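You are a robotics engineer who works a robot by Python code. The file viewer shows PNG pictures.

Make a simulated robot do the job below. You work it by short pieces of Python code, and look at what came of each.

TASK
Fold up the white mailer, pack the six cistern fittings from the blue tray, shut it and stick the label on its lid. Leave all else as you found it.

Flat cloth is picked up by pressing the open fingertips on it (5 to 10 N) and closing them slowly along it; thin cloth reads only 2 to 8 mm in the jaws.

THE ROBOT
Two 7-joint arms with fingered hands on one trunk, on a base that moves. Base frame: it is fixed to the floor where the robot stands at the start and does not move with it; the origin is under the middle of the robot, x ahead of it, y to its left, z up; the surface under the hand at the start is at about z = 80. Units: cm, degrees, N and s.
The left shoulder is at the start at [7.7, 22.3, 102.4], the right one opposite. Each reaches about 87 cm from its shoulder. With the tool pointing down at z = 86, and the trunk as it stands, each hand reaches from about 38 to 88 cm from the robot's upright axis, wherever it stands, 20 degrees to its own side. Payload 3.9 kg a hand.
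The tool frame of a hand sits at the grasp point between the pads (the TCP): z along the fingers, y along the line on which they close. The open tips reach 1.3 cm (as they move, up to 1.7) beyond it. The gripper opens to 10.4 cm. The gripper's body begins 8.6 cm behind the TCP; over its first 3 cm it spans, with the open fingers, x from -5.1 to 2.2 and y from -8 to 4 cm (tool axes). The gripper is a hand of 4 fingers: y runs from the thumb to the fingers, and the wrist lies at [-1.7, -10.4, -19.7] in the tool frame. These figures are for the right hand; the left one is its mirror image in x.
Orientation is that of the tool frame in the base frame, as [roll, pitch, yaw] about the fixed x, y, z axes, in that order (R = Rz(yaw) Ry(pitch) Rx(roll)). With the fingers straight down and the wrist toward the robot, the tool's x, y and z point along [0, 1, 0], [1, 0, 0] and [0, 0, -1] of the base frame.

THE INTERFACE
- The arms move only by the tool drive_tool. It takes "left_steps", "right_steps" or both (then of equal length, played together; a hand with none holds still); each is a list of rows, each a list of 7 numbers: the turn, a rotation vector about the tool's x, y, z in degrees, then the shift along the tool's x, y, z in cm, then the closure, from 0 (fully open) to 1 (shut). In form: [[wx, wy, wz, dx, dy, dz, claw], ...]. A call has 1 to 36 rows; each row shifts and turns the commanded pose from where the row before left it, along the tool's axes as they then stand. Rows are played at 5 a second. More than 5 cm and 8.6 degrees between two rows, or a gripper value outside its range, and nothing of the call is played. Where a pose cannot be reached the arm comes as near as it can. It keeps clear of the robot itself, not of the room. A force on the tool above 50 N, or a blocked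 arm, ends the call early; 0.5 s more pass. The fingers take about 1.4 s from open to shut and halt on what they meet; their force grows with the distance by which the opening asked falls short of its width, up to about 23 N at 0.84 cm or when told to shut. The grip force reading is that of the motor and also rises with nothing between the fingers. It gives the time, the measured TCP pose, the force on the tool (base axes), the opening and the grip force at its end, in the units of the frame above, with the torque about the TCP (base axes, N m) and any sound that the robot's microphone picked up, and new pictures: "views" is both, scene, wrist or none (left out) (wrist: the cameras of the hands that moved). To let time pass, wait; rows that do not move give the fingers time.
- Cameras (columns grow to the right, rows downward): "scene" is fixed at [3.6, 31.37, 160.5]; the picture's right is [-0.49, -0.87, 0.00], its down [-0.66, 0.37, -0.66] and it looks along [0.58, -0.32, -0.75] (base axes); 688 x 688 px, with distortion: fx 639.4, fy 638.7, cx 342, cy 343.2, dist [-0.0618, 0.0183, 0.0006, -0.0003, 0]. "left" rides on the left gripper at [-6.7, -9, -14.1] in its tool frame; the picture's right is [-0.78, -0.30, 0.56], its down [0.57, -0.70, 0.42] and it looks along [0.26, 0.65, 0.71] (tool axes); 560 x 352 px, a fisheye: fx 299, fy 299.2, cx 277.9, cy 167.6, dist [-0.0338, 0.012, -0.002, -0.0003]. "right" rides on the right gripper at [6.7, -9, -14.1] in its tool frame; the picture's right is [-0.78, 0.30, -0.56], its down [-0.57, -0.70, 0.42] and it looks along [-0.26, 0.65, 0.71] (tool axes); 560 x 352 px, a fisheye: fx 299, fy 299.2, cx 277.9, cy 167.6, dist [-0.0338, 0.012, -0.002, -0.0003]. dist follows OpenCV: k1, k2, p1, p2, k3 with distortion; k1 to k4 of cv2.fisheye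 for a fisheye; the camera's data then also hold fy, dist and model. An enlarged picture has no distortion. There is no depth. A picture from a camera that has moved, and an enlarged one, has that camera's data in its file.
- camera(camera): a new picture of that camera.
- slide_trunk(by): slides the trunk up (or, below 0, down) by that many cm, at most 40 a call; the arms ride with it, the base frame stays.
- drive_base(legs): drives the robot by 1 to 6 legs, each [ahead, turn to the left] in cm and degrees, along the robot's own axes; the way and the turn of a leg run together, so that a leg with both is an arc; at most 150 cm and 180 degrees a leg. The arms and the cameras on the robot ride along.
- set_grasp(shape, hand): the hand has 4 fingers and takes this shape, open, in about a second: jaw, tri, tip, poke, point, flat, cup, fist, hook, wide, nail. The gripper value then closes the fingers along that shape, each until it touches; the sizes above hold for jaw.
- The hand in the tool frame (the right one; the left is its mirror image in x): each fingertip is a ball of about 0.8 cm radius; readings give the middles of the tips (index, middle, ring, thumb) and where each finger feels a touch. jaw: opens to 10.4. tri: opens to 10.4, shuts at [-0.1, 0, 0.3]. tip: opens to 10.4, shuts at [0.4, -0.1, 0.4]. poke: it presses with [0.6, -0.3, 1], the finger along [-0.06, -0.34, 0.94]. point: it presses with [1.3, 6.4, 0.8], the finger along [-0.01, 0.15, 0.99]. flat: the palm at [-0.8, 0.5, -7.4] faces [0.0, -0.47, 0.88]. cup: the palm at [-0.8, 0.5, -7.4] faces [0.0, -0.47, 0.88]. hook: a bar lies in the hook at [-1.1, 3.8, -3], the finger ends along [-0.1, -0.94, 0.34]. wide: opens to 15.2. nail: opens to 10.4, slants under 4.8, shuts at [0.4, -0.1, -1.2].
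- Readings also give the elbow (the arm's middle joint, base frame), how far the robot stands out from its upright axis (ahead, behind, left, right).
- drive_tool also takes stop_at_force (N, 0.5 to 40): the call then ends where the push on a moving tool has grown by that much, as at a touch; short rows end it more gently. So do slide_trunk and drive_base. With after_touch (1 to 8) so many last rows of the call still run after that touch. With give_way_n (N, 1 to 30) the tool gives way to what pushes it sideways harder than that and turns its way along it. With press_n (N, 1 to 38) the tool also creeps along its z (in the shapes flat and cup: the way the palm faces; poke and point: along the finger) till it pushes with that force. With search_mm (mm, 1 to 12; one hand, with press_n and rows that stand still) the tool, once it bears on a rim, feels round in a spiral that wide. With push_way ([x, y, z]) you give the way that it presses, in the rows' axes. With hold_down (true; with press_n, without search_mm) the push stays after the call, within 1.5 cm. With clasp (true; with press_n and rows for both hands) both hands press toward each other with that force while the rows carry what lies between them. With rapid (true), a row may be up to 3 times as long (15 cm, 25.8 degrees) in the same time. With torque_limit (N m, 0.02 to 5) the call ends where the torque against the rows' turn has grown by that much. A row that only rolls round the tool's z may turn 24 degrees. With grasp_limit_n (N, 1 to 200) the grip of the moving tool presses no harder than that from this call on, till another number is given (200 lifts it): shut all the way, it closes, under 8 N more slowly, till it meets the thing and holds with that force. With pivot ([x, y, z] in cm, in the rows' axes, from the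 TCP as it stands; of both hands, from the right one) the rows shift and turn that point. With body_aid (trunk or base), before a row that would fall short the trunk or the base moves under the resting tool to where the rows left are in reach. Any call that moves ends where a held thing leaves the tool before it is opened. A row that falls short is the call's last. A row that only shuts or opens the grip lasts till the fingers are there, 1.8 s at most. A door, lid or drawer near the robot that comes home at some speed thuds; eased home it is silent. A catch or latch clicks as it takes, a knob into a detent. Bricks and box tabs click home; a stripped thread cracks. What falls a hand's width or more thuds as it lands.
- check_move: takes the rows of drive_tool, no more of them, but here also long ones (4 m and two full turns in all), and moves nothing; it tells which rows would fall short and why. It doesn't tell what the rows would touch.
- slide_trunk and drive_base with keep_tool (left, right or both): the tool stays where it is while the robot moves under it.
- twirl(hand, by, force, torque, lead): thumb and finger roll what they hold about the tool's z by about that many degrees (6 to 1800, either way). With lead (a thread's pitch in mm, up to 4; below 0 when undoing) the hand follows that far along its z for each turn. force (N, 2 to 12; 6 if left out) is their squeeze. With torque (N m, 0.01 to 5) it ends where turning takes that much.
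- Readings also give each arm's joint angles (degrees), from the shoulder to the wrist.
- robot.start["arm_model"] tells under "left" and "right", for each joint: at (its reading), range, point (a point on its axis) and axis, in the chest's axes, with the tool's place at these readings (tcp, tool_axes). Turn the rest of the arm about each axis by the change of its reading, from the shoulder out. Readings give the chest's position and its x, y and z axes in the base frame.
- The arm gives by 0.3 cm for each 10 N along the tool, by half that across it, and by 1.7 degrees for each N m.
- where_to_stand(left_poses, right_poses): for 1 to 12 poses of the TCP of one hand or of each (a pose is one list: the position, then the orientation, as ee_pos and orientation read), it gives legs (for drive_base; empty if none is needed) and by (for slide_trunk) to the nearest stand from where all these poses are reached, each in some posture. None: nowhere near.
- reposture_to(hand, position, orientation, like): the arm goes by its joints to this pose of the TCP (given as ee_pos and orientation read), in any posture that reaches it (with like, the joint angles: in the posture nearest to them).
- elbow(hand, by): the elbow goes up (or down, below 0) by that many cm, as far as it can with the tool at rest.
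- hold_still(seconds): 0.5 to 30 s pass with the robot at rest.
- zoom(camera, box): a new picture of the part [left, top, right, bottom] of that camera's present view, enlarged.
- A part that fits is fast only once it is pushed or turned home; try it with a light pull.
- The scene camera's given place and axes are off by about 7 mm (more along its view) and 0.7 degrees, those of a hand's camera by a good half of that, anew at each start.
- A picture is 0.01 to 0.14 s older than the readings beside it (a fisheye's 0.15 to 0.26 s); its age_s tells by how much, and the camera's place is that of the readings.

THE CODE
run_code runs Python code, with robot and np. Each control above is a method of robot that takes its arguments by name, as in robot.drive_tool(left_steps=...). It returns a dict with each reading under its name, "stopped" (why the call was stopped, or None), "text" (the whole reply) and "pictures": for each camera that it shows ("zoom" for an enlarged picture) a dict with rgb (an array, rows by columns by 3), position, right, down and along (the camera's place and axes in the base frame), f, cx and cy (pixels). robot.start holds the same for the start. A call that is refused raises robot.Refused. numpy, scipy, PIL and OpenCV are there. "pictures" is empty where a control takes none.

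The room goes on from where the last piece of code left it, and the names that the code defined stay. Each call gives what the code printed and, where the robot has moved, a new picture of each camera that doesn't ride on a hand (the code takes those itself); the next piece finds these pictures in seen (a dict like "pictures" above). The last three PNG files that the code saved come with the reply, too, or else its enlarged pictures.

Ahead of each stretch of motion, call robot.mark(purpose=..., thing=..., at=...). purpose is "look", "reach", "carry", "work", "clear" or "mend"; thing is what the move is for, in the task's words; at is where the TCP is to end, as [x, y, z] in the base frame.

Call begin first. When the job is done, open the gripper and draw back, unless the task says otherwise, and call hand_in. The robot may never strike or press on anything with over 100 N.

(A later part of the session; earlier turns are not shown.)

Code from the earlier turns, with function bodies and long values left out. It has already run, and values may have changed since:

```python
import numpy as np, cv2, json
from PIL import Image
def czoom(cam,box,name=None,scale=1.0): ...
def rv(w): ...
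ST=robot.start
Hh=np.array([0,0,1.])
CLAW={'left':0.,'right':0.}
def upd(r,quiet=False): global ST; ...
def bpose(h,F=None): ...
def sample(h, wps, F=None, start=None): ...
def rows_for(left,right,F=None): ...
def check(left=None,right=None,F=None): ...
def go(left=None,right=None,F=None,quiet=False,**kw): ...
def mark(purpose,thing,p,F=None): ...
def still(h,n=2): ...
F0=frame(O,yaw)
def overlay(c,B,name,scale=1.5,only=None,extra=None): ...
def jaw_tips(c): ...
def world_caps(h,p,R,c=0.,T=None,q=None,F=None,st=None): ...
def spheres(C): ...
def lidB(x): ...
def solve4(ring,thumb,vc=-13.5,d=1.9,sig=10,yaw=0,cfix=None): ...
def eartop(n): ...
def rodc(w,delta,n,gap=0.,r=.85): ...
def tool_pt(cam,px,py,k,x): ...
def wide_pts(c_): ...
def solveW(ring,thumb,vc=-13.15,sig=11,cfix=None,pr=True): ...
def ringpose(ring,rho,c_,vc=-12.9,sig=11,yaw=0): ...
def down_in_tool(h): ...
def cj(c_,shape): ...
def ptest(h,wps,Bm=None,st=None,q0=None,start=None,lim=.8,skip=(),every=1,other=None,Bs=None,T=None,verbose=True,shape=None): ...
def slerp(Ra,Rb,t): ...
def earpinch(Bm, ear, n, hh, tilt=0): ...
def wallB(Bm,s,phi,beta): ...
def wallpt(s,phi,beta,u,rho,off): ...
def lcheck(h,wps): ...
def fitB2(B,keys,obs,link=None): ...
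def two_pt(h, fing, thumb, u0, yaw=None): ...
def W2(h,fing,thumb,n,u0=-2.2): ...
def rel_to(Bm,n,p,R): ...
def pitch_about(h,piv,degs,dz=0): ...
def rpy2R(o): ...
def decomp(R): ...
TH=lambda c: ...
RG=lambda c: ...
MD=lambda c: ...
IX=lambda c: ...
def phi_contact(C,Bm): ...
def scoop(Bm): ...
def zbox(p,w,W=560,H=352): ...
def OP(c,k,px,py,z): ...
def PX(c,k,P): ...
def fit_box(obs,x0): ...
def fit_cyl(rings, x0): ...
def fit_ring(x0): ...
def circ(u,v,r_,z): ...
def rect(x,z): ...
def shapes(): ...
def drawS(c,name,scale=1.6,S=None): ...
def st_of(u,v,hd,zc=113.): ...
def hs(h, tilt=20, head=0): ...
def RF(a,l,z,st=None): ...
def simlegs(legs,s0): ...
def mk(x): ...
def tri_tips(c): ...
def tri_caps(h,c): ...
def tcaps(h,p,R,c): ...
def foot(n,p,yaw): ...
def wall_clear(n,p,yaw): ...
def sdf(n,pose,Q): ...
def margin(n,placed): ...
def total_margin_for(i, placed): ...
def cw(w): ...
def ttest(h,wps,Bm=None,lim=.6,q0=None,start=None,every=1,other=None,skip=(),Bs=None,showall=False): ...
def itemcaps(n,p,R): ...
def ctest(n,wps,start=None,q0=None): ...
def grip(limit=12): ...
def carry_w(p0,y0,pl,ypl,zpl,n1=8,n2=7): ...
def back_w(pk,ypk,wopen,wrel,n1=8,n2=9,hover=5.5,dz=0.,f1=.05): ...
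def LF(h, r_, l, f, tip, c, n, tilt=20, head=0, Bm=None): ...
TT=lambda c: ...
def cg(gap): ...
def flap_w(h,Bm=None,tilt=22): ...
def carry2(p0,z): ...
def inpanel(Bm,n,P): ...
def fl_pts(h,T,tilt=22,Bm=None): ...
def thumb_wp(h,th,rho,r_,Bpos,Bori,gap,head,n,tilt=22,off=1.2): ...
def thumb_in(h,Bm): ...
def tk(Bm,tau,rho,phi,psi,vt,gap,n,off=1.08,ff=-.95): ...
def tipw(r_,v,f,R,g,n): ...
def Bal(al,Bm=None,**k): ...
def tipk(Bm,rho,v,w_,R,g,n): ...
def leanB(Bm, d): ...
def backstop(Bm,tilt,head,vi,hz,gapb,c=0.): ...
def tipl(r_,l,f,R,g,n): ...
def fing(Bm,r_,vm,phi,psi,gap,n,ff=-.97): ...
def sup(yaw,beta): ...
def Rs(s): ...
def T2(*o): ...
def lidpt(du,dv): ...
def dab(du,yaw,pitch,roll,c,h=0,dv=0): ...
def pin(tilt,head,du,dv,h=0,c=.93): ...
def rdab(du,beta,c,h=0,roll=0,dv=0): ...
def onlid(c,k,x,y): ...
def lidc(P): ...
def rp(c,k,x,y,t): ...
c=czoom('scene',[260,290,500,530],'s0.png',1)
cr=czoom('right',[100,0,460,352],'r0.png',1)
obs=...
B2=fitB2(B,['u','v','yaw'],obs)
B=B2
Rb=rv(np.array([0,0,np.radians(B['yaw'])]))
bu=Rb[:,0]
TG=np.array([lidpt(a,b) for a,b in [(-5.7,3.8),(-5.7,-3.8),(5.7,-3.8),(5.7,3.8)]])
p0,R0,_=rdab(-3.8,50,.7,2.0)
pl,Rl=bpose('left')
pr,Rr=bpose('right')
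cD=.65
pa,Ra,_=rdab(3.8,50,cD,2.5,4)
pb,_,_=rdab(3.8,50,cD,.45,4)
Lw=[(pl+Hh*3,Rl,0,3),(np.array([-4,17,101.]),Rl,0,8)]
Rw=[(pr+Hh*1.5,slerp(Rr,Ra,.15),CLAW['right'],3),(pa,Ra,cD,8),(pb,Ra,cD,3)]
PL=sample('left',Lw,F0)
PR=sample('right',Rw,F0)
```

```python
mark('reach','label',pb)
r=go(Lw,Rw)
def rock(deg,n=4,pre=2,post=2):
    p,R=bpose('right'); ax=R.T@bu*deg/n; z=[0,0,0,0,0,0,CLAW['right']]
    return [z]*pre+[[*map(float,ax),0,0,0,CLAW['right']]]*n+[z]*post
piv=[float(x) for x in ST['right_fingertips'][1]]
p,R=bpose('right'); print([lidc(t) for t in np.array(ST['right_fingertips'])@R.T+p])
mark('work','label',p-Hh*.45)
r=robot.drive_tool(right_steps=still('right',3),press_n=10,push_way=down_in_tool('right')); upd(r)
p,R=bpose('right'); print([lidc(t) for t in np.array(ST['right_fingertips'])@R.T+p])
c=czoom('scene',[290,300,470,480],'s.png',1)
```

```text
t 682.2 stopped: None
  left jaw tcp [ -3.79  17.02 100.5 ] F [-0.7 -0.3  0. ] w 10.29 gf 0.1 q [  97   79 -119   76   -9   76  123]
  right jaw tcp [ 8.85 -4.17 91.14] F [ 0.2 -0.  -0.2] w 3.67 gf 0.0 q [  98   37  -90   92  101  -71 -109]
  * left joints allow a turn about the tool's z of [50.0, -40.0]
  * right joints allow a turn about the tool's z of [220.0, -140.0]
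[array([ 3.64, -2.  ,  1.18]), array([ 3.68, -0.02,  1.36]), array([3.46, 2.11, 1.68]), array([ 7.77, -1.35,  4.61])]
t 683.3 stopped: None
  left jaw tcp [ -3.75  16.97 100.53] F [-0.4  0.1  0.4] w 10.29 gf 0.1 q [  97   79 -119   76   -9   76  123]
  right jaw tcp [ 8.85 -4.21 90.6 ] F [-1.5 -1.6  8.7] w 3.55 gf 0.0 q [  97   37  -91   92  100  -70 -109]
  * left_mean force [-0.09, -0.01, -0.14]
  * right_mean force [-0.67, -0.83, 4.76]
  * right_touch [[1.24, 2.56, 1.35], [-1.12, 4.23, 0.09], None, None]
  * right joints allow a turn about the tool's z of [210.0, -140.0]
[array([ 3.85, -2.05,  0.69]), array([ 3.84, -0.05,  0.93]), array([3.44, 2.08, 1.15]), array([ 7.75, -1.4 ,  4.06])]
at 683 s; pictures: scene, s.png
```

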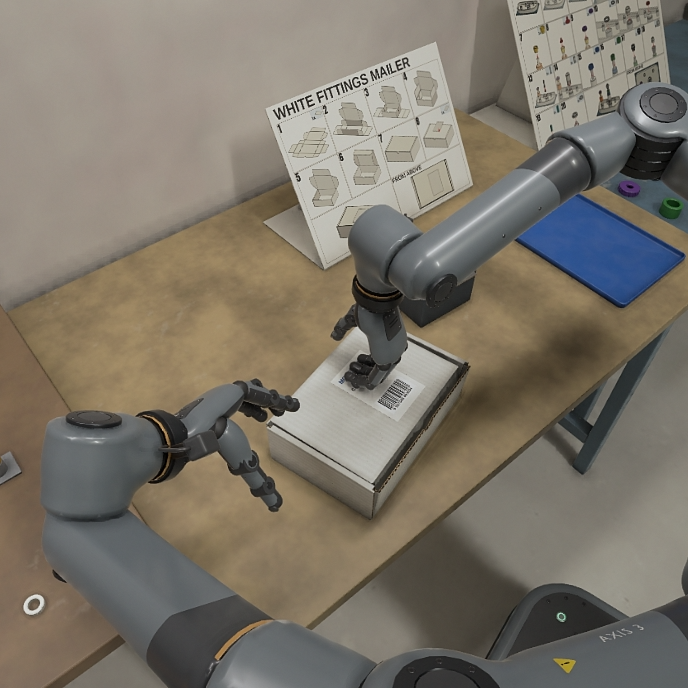

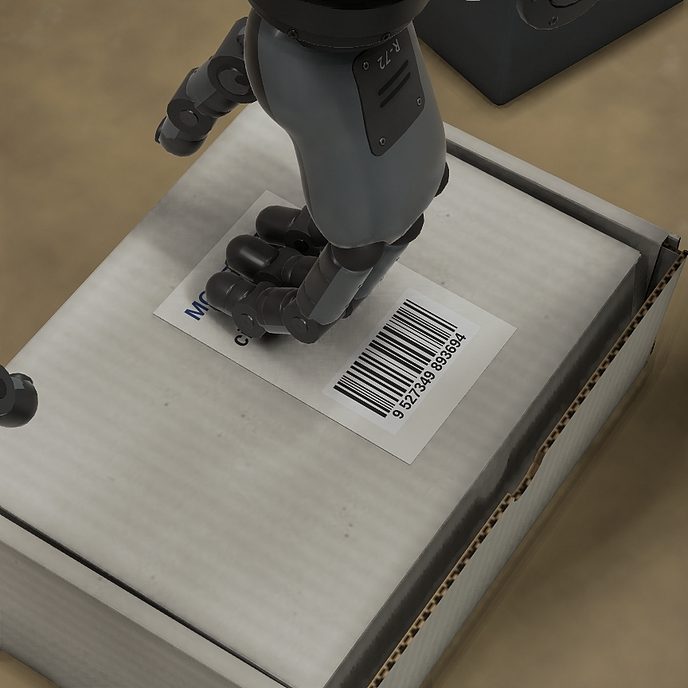

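```python
def touches():
    p,R=bpose('right'); print('   touch on lid:',[None if t is None else tuple(float(x) for x in lidc(np.array(t)@R.T+p)) for t in (LAST.get('right_touch') or [])])
piv=[-1.12,3.6,0.4]
LAST=robot.drive_tool(right_steps=rock(-15,4,0,2),press_n=11,push_way=down_in_tool('right'),pivot=piv); upd(LAST); touches()
c=czoom('scene',[290,300,470,480],'s.png',1)
p,R=bpose('right'); print([lidc(t) for t in np.array(ST['right_fingertips'])@R.T+p])
```

```text
t 685.0 stopped: None
  left jaw tcp [ -3.78  16.98 100.56] F [ 0.3 -0.7 -0.1] w 10.29 gf 0.0 q [  97   79 -119   76   -9   76  123]
  right jaw tcp [ 8.66 -3.43 91.01] F [ 1.6  0.3 14.7] w 3.66 gf 0.0 q [ 101   25  -94   82  100  -82 -108]
  * left_mean force [0.01, -0.22, -0.03]
  * right_mean force [0.66, -0.31, 14.12]
  * right_touch [None, [-1.32, 4.31, -0.02], [-3.74, 3.04, 0.37], None]
  * right joints allow a turn about the tool's z of [260.0, -110.0]
   touch on lid: [None, (2.1, 0.32, 0.12), (3.32, 2.8, 0.16), None]
[array([ 3.71, -1.66,  1.18]), array([3.84, 0.27, 1.02]), array([3.5 , 2.32, 0.98]), array([ 7.79, -0.22,  4.46])]
at 685 s; pictures: scene, s.png
```

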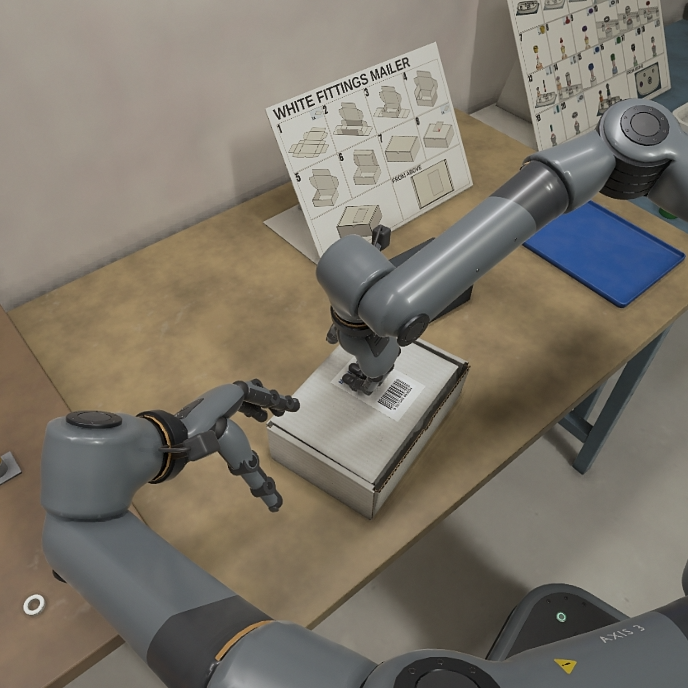

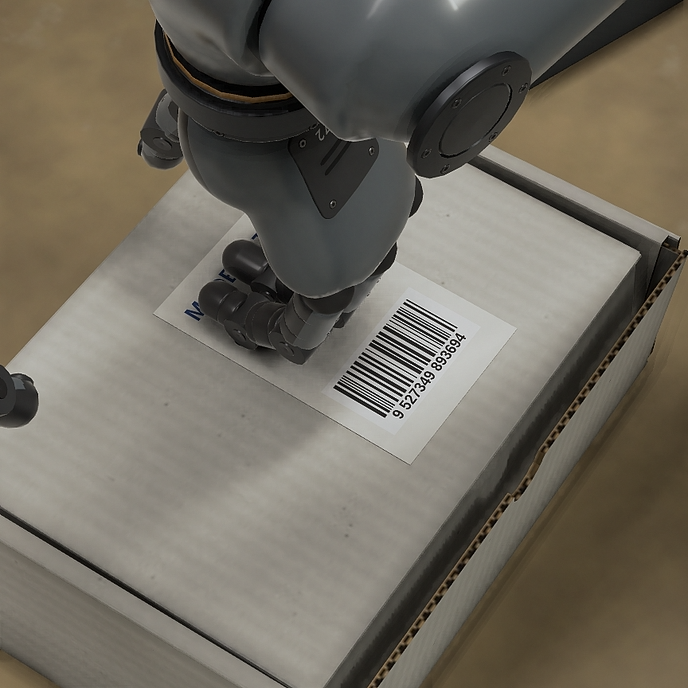

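```python
def hop(d):
    p,R=bpose('right'); e=p+bu*d+Hh*.9
    mark('work','label',p+bu*d)
    return go(right=[(p+Hh*1.5+bu*d*.1,R,CLAW['right'],2),(p+Hh*1.5+bu*d*.95,R,CLAW['right'],2),(e,R,CLAW['right'],1)],quiet=True)
for d,deg in [(-3.2,15),(-4.0,-15)]:
    hop(d)
    p,R=bpose('right'); print('tips',[lidc(t) for t in np.array(ST['right_fingertips'])@R.T+p][:3],ST['right_force'])
    LAST=robot.drive_tool(right_steps=still('right',3),press_n=12,push_way=down_in_tool('right')); upd(LAST,True); print(LAST['right_force']); touches()
    LAST=robot.drive_tool(right_steps=rock(deg,4,0,2),press_n=12,push_way=down_in_tool('right'),pivot=piv); upd(LAST); touches()
c=czoom('scene',[290,300,470,480],'s.png',1)
```

```text
tips [array([ 0.73, -1.87,  1.47]), array([0.74, 0.12, 1.17]), array([0.35, 2.07, 1.03])] [-0.1, -1.3, -0.1]
[-0.8, -1.9, 9.9]
   touch on lid: [None, (-1.29, 0.14, 0.03), (-0.06, 2.61, 0.09), None]
t 689.3 stopped: None
  left jaw tcp [ -3.92  16.95 100.69] F [ 0.3 -0.6  0. ] w 10.29 gf 0.1 q [  97   79 -119   76   -9   76  123]
  right jaw tcp [ 5.72 -5.15 90.48] F [ 0.3 -2.3 12.8] w 3.74 gf 0.1 q [  96   40  -89  101   98  -71 -104]
  * left_mean force [0.02, -0.12, 0.14]
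  * right_mean force [1.33, -2.64, 12.33]
  * right_touch [[1.36, 2.46, 1.24], [-1.1, 4.36, -0.01], None, None]
  * right joints allow a turn about the tool's z of [210.0, -150.0]
   touch on lid: [(1.02, -2.51, -0.06), (-1.25, -0.04, -0.1), None, None]
tips [array([-3.2 , -2.07,  0.75]), array([-3.3 , -0.08,  0.77]), array([-3.48,  1.96,  1.24])] [0.0, -0.5, 0.5]
[-0.2, -2.4, 11.5]
   touch on lid: [(-3.05, -2.28, -0.04), (-5.11, 0.11, -0.05), None, None]
t 693.5 stopped: None
  left jaw tcp [ -3.98  16.97 100.57] F [-0.  -0.2  0.6] w 10.29 gf 0.1 q [  97   79 -119   76   -9   76  123]
  right jaw tcp [ 1.84 -5.42 90.75] F [ 0.4 -2.  16. ] w 3.68 gf 0.0 q [100  32 -91 101  97 -82 -96]
  * left_mean force [0.24, -0.17, 0.18]
  * right_mean force [0.28, -2.0, 15.3]
  * right_touch [None, [-1.24, 4.35, 0.0], [-3.68, 3.1, 0.41], None]
  * right joints allow a turn about the tool's z of [250.0, -120.0]
   touch on lid: [None, (-5.04, 0.16, -0.02), (-3.84, 2.66, -0.01), None]
at 694 s; pictures: scene, s.png
```

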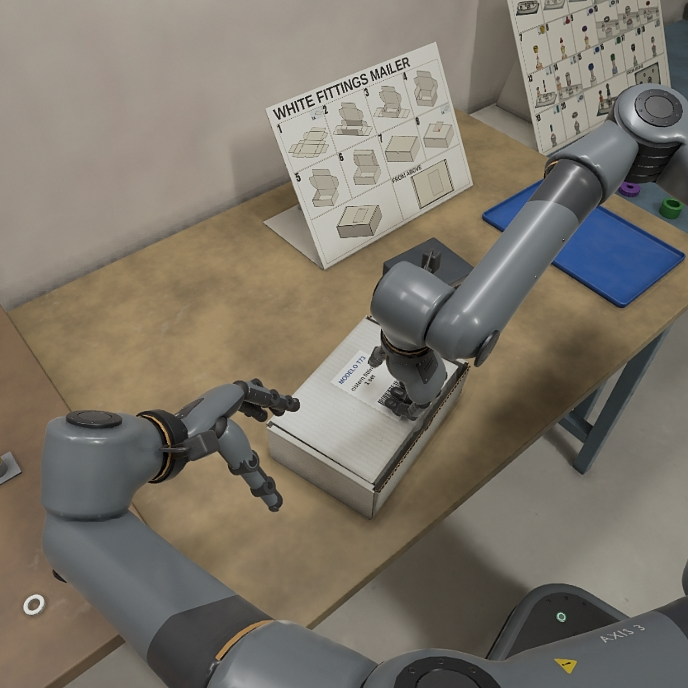

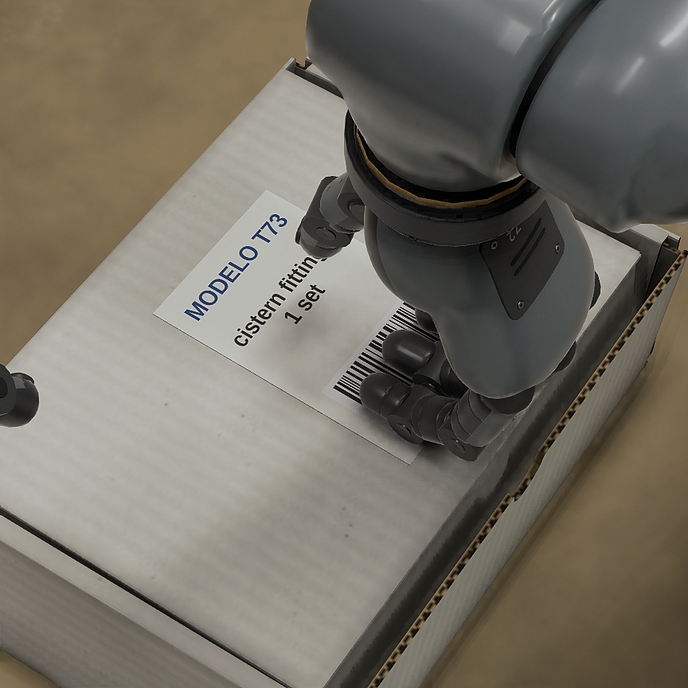

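```python
p,R=bpose('right')
Re=sup(B['yaw'],40)
pe=np.array([-9,-17,104.])
Rw=[(p+Hh*4,R,CLAW['right'],3),(p+Hh*9+np.array([-2,-3,0]),slerp(R,Re,.4),.4,3),(pe,Re,0,5)]
ttest('right',Rw,lim=1.0)
a,n=rows_for(None,Rw); t=robot.check_move(right_steps=a['right'])['text']; print(t)
if 'every row is in reach' in t:
    mark('clear','label',pe)
    r=go(right=Rw)
    c=czoom('scene',[250,290,490,530],'s.png',1.4)
    cl=czoom('left',[100,0,460,352],'l.png',1.4)
    cr=czoom('right',[0,0,560,352],'r.png',1.4)
```

```text
0 [ 1.8 -5.4 91.7] [104  32 -94 101 101 -80 -97]  | ringT/lid:0.9 midT/lid:1.0
rows 11 end q [ 168   53 -128  143  135  -44 -102] max dq 39
right hand would fall short: row 11 (row 11: joint 4 at its end (1 is at the shoulder); short by 1.4 cm and 1.0 degrees; another posture of the arm reaches the last pose; with body_aid the robot looks for a place from which the rows are in reach)
right fingertips at the last pose, as now bent (base frame): [[40.2, -16.8, 101.0], [39.4, -14.9, 101.1], [38.2, -13.2, 101.3], [42.8, -14.5, 105.2]]
at 694 s; pictures: scene
```

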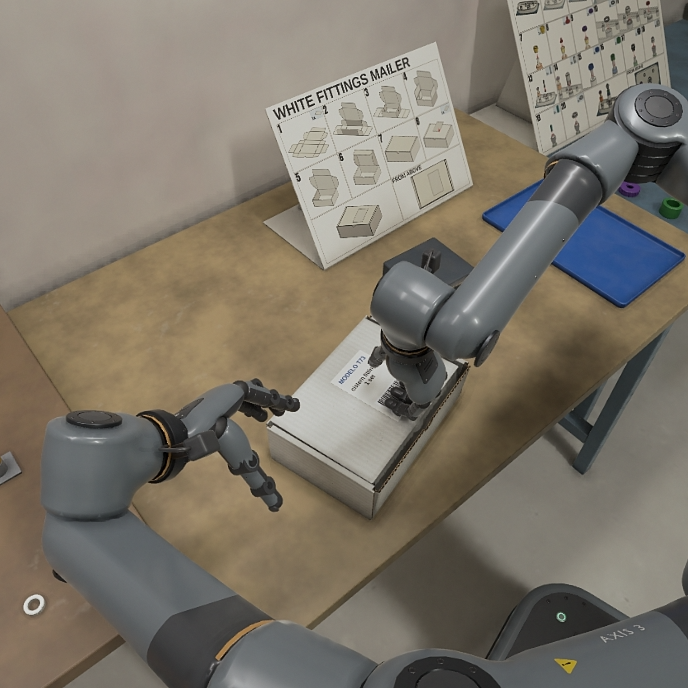

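```python
p,R=bpose('right')
for pe,Re in [(np.array([3,-17,104.]),sup(B['yaw']+10,45)),(np.array([1,-14,104.]),sup(B['yaw']+10,45)),(np.array([4,-20,103.]),sup(B['yaw'],45))]:
    Rw=[(p+Hh*4,R,CLAW['right'],3),(p+Hh*9+(pe-p)*np.array([.25,.25,0]),slerp(R,Re,.4),.4,3),(pe,Re,0,5)]
    ttest('right',Rw,lim=1.0)
    a,n=rows_for(None,Rw); t=robot.check_move(right_steps=a['right'])['text']; print(t.split('\n')[0])
```

```text
0 [ 1.8 -5.4 91.7] [104  32 -94 101 101 -80 -97]  | ringT/lid:0.9 midT/lid:1.0
rows 11 end q [ 108   69  -85  125  108  -79 -115] max dq 6
every row is in reach
0 [ 1.8 -5.4 91.7] [104  32 -94 101 101 -80 -97]  | ringT/lid:0.9 midT/lid:1.0
rows 11 end q [ 110   64  -85  125  108  -78 -110] max dq 5
every row is in reach
0 [ 1.8 -5.4 91.7] [104  32 -94 101 101 -80 -97]  | ringT/lid:0.9 midT/lid:1.0
rows 11 end q [ 108   72  -88  126  106  -78 -108] max dq 6
every row is in reach
at 694 s; pictures: scene
```

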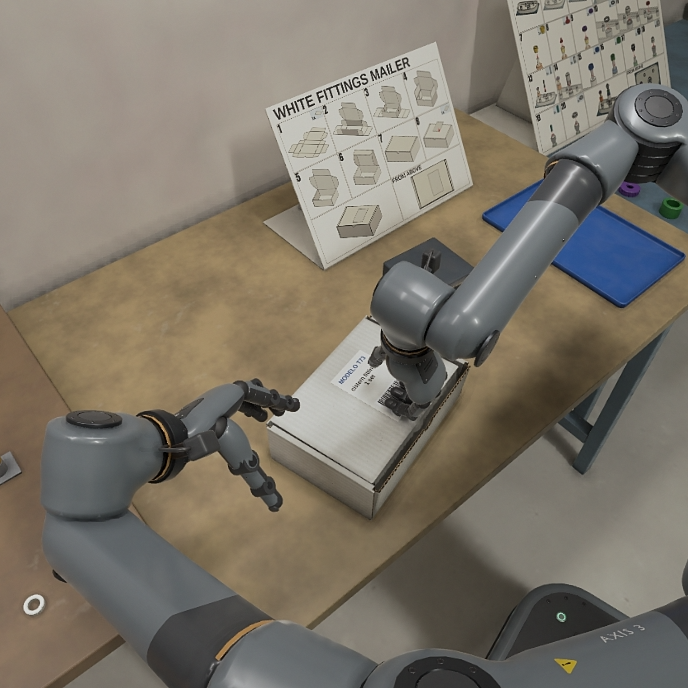

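```python
pe,Re=np.array([3,-21,105.]),sup(B['yaw'],45)
Rw=[(p+Hh*4,R,CLAW['right'],3),(p+Hh*9+(pe-p)*np.array([.25,.25,0]),slerp(R,Re,.4),.4,3),(pe,Re,0,5)]
ttest('right',Rw,lim=1.0)
a,n=rows_for(None,Rw); t=robot.check_move(right_steps=a['right'])['text']; print(t.split('\n')[0])
if 'every row is in reach' in t:
    mark('clear','label',pe)
    r=go(right=Rw)
    c=czoom('scene',[250,290,490,530],'s.png',1.4)
    cl=czoom('left',[100,0,460,352],'l.png',1.4)
    cr=czoom('right',[100,0,460,352],'r.png',1.4)
```

```text
0 [ 1.8 -5.4 91.7] [104  32 -94 101 101 -80 -97]  | ringT/lid:0.9 midT/lid:1.0
rows 11 end q [ 111   75  -87  128  109  -80 -108] max dq 7
every row is in reach
t 696.2 stopped: None
  left jaw tcp [ -3.79  17.04 100.56] F [-0.4  0.1 -0.2] w 10.29 gf 0.1 q [  97   79 -119   76   -9   76  123]
  right jaw tcp [  2.69 -20.92 104.51] F [-0.2  0.2  0.6] w 9.34 gf 0.1 q [ 103   75  -80  130  106  -83 -106]
  * right joints allow a turn about the tool's z of [70.0, -100.0]
at 698 s; pictures: scene, s.png, l.png, r.png
```

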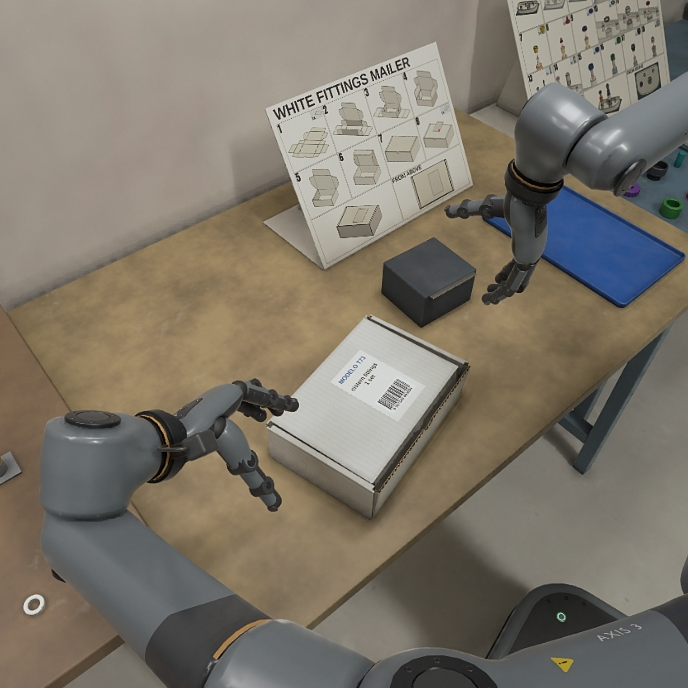

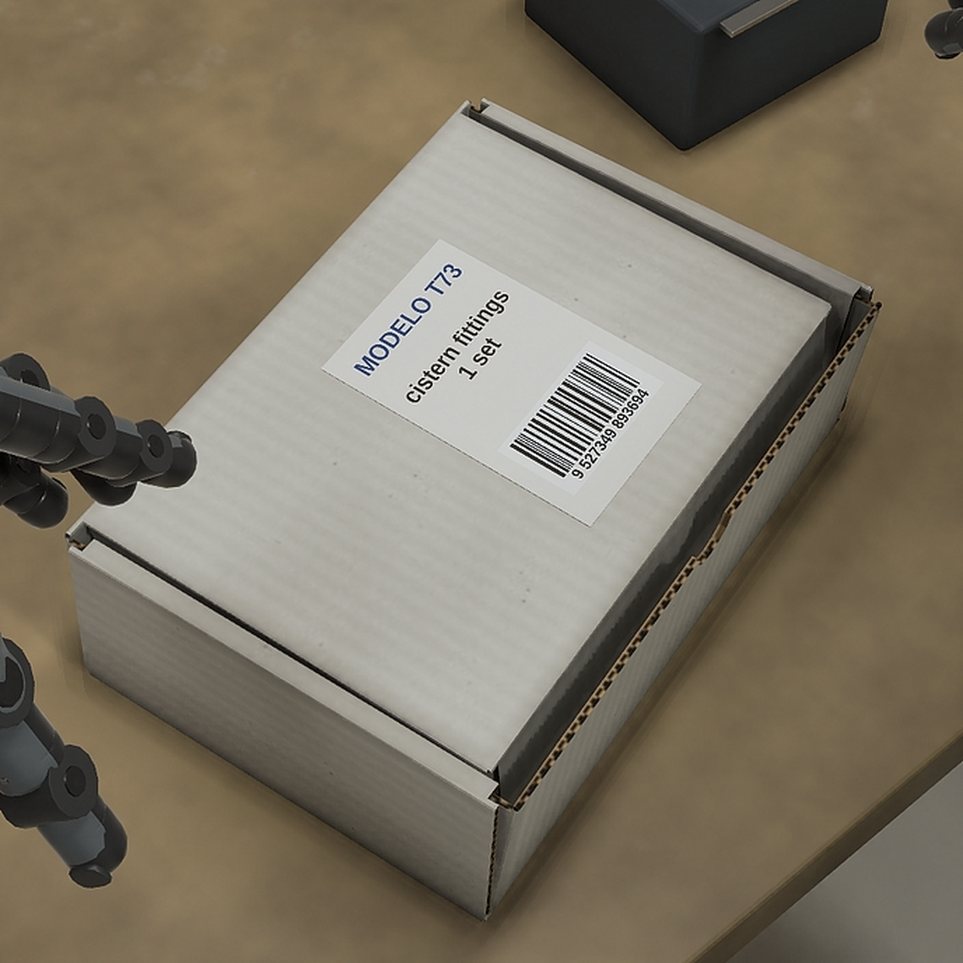

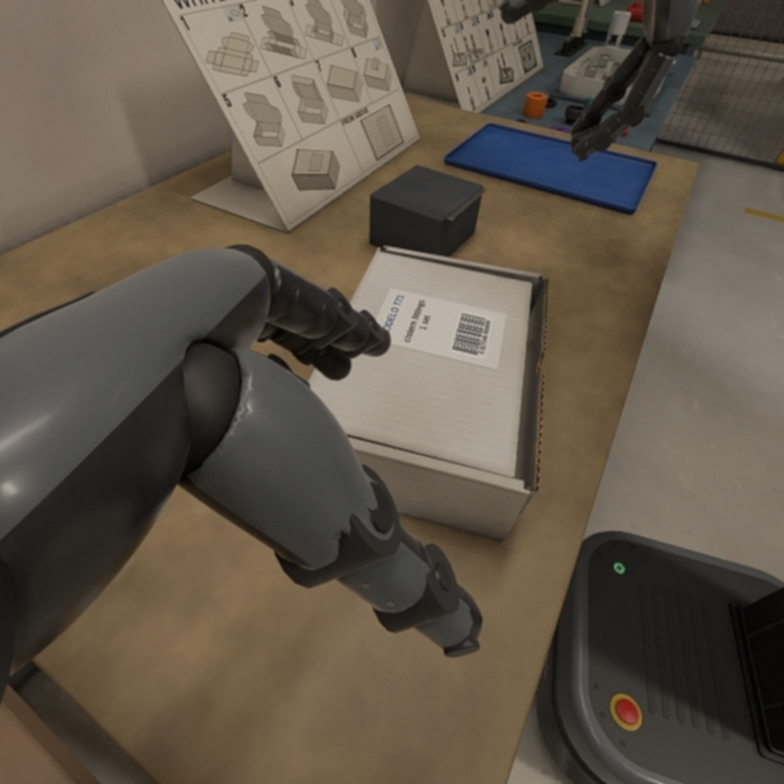

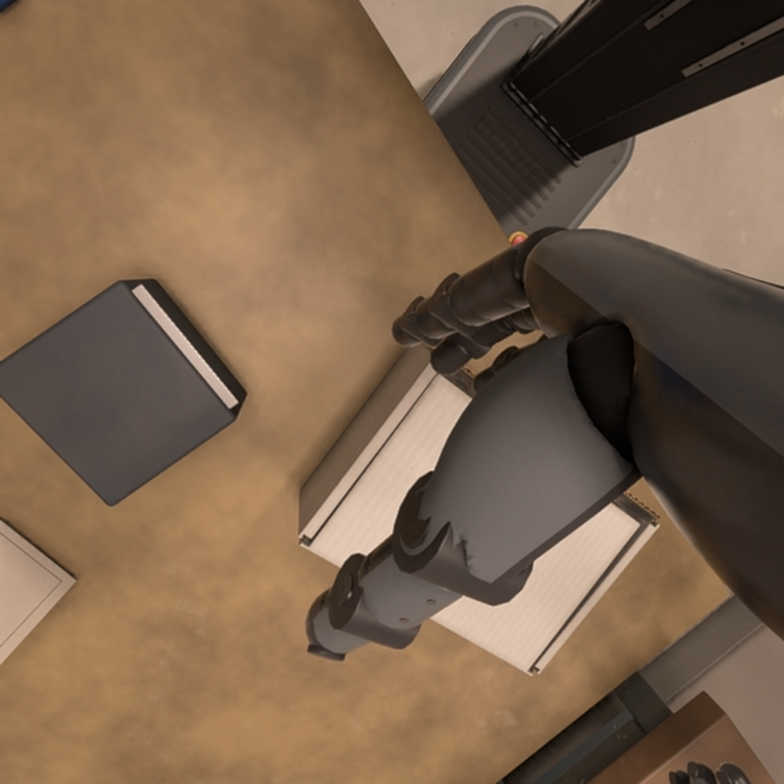

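```python
print('label corners (target ±5.7, ±3.8):',[onlid(c,1.4,*xy) for xy in [(591,526),(700,379),(439,239),(322,372)]])
obs=[(c,1.4,'lid',32.7,11.72,494,766),(c,1.4,'lid',32.7,-11.72,830,304),(c,1.4,'front',-16.28,12.5,519,808),(c,1.4,'front',-16.28,-12.5,880,305),(c,1.4,'sideL',-8.55,12.8,487,919),(c,1.4,'back',16.2,-12.5,468,101),(c,1.4,'back',16.2,12.5,66,537)]
B3=fitB2(B,['u','v','yaw','lid','back','front'],obs)
a=robot.start['pictures']['scene']['rgb']; b=robot.camera(camera='scene')['pictures']['scene']['rgb']
Image.fromarray(np.concatenate([a,b],1)).save('cmp.png')
z=czoom('scene',[270,60,490,280],'board.png',1.2)
```

```text
label corners (target ±5.7, ±3.8): [array([-6.  ,  3.97]), array([-5.94, -3.73]), array([ 5.33, -3.8 ]), array([5.3 , 3.88])]
{'u': 2.26, 'v': -2.66, 'yaw': 15.82, 'lid': 94.11, 'back': 86.3, 'front': 84.15} res [3.  1.4 0.4 1.  0.6 1.8 2.4]
at 701 s; pictures: cmp.png, board.png
```

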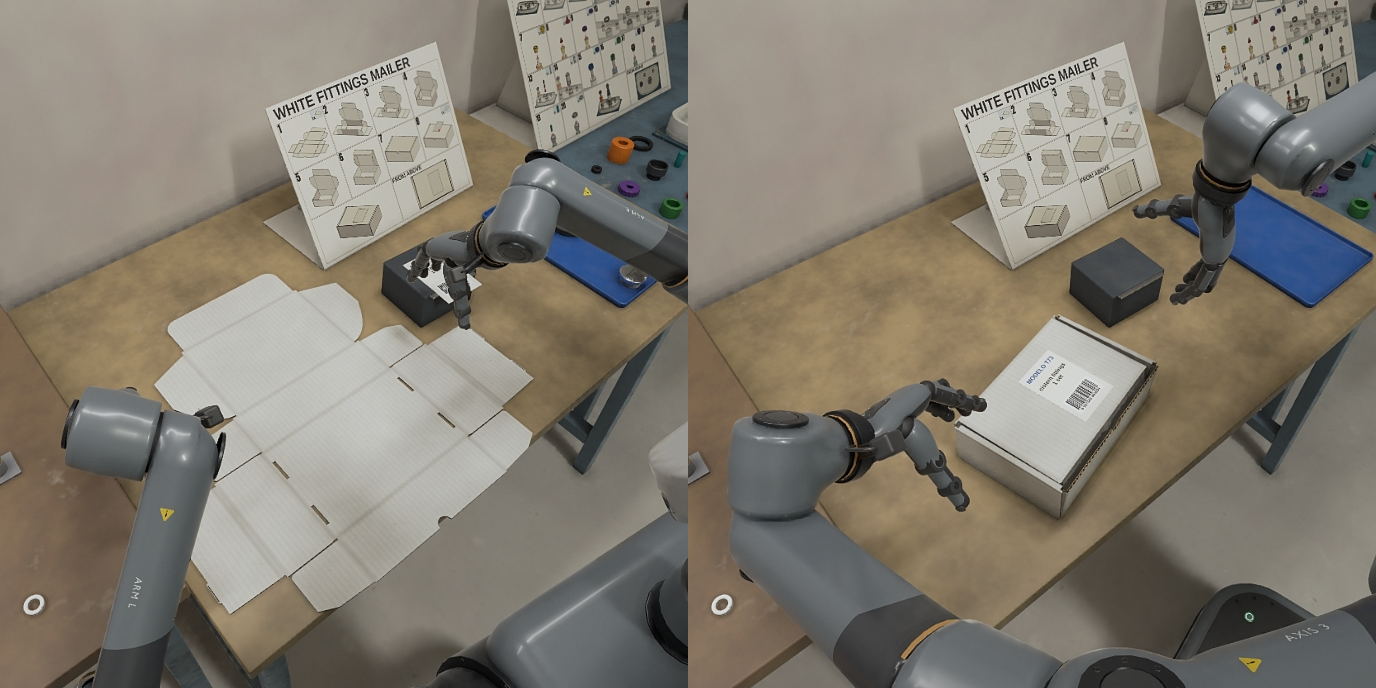

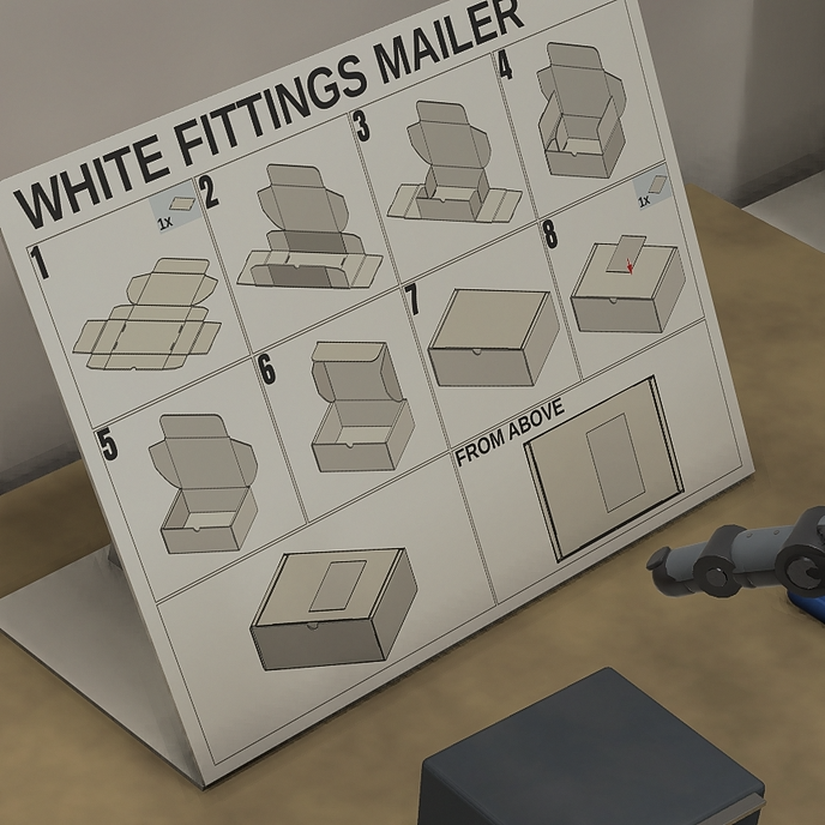

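Request:
hand_in()

```text
Handed in.
```

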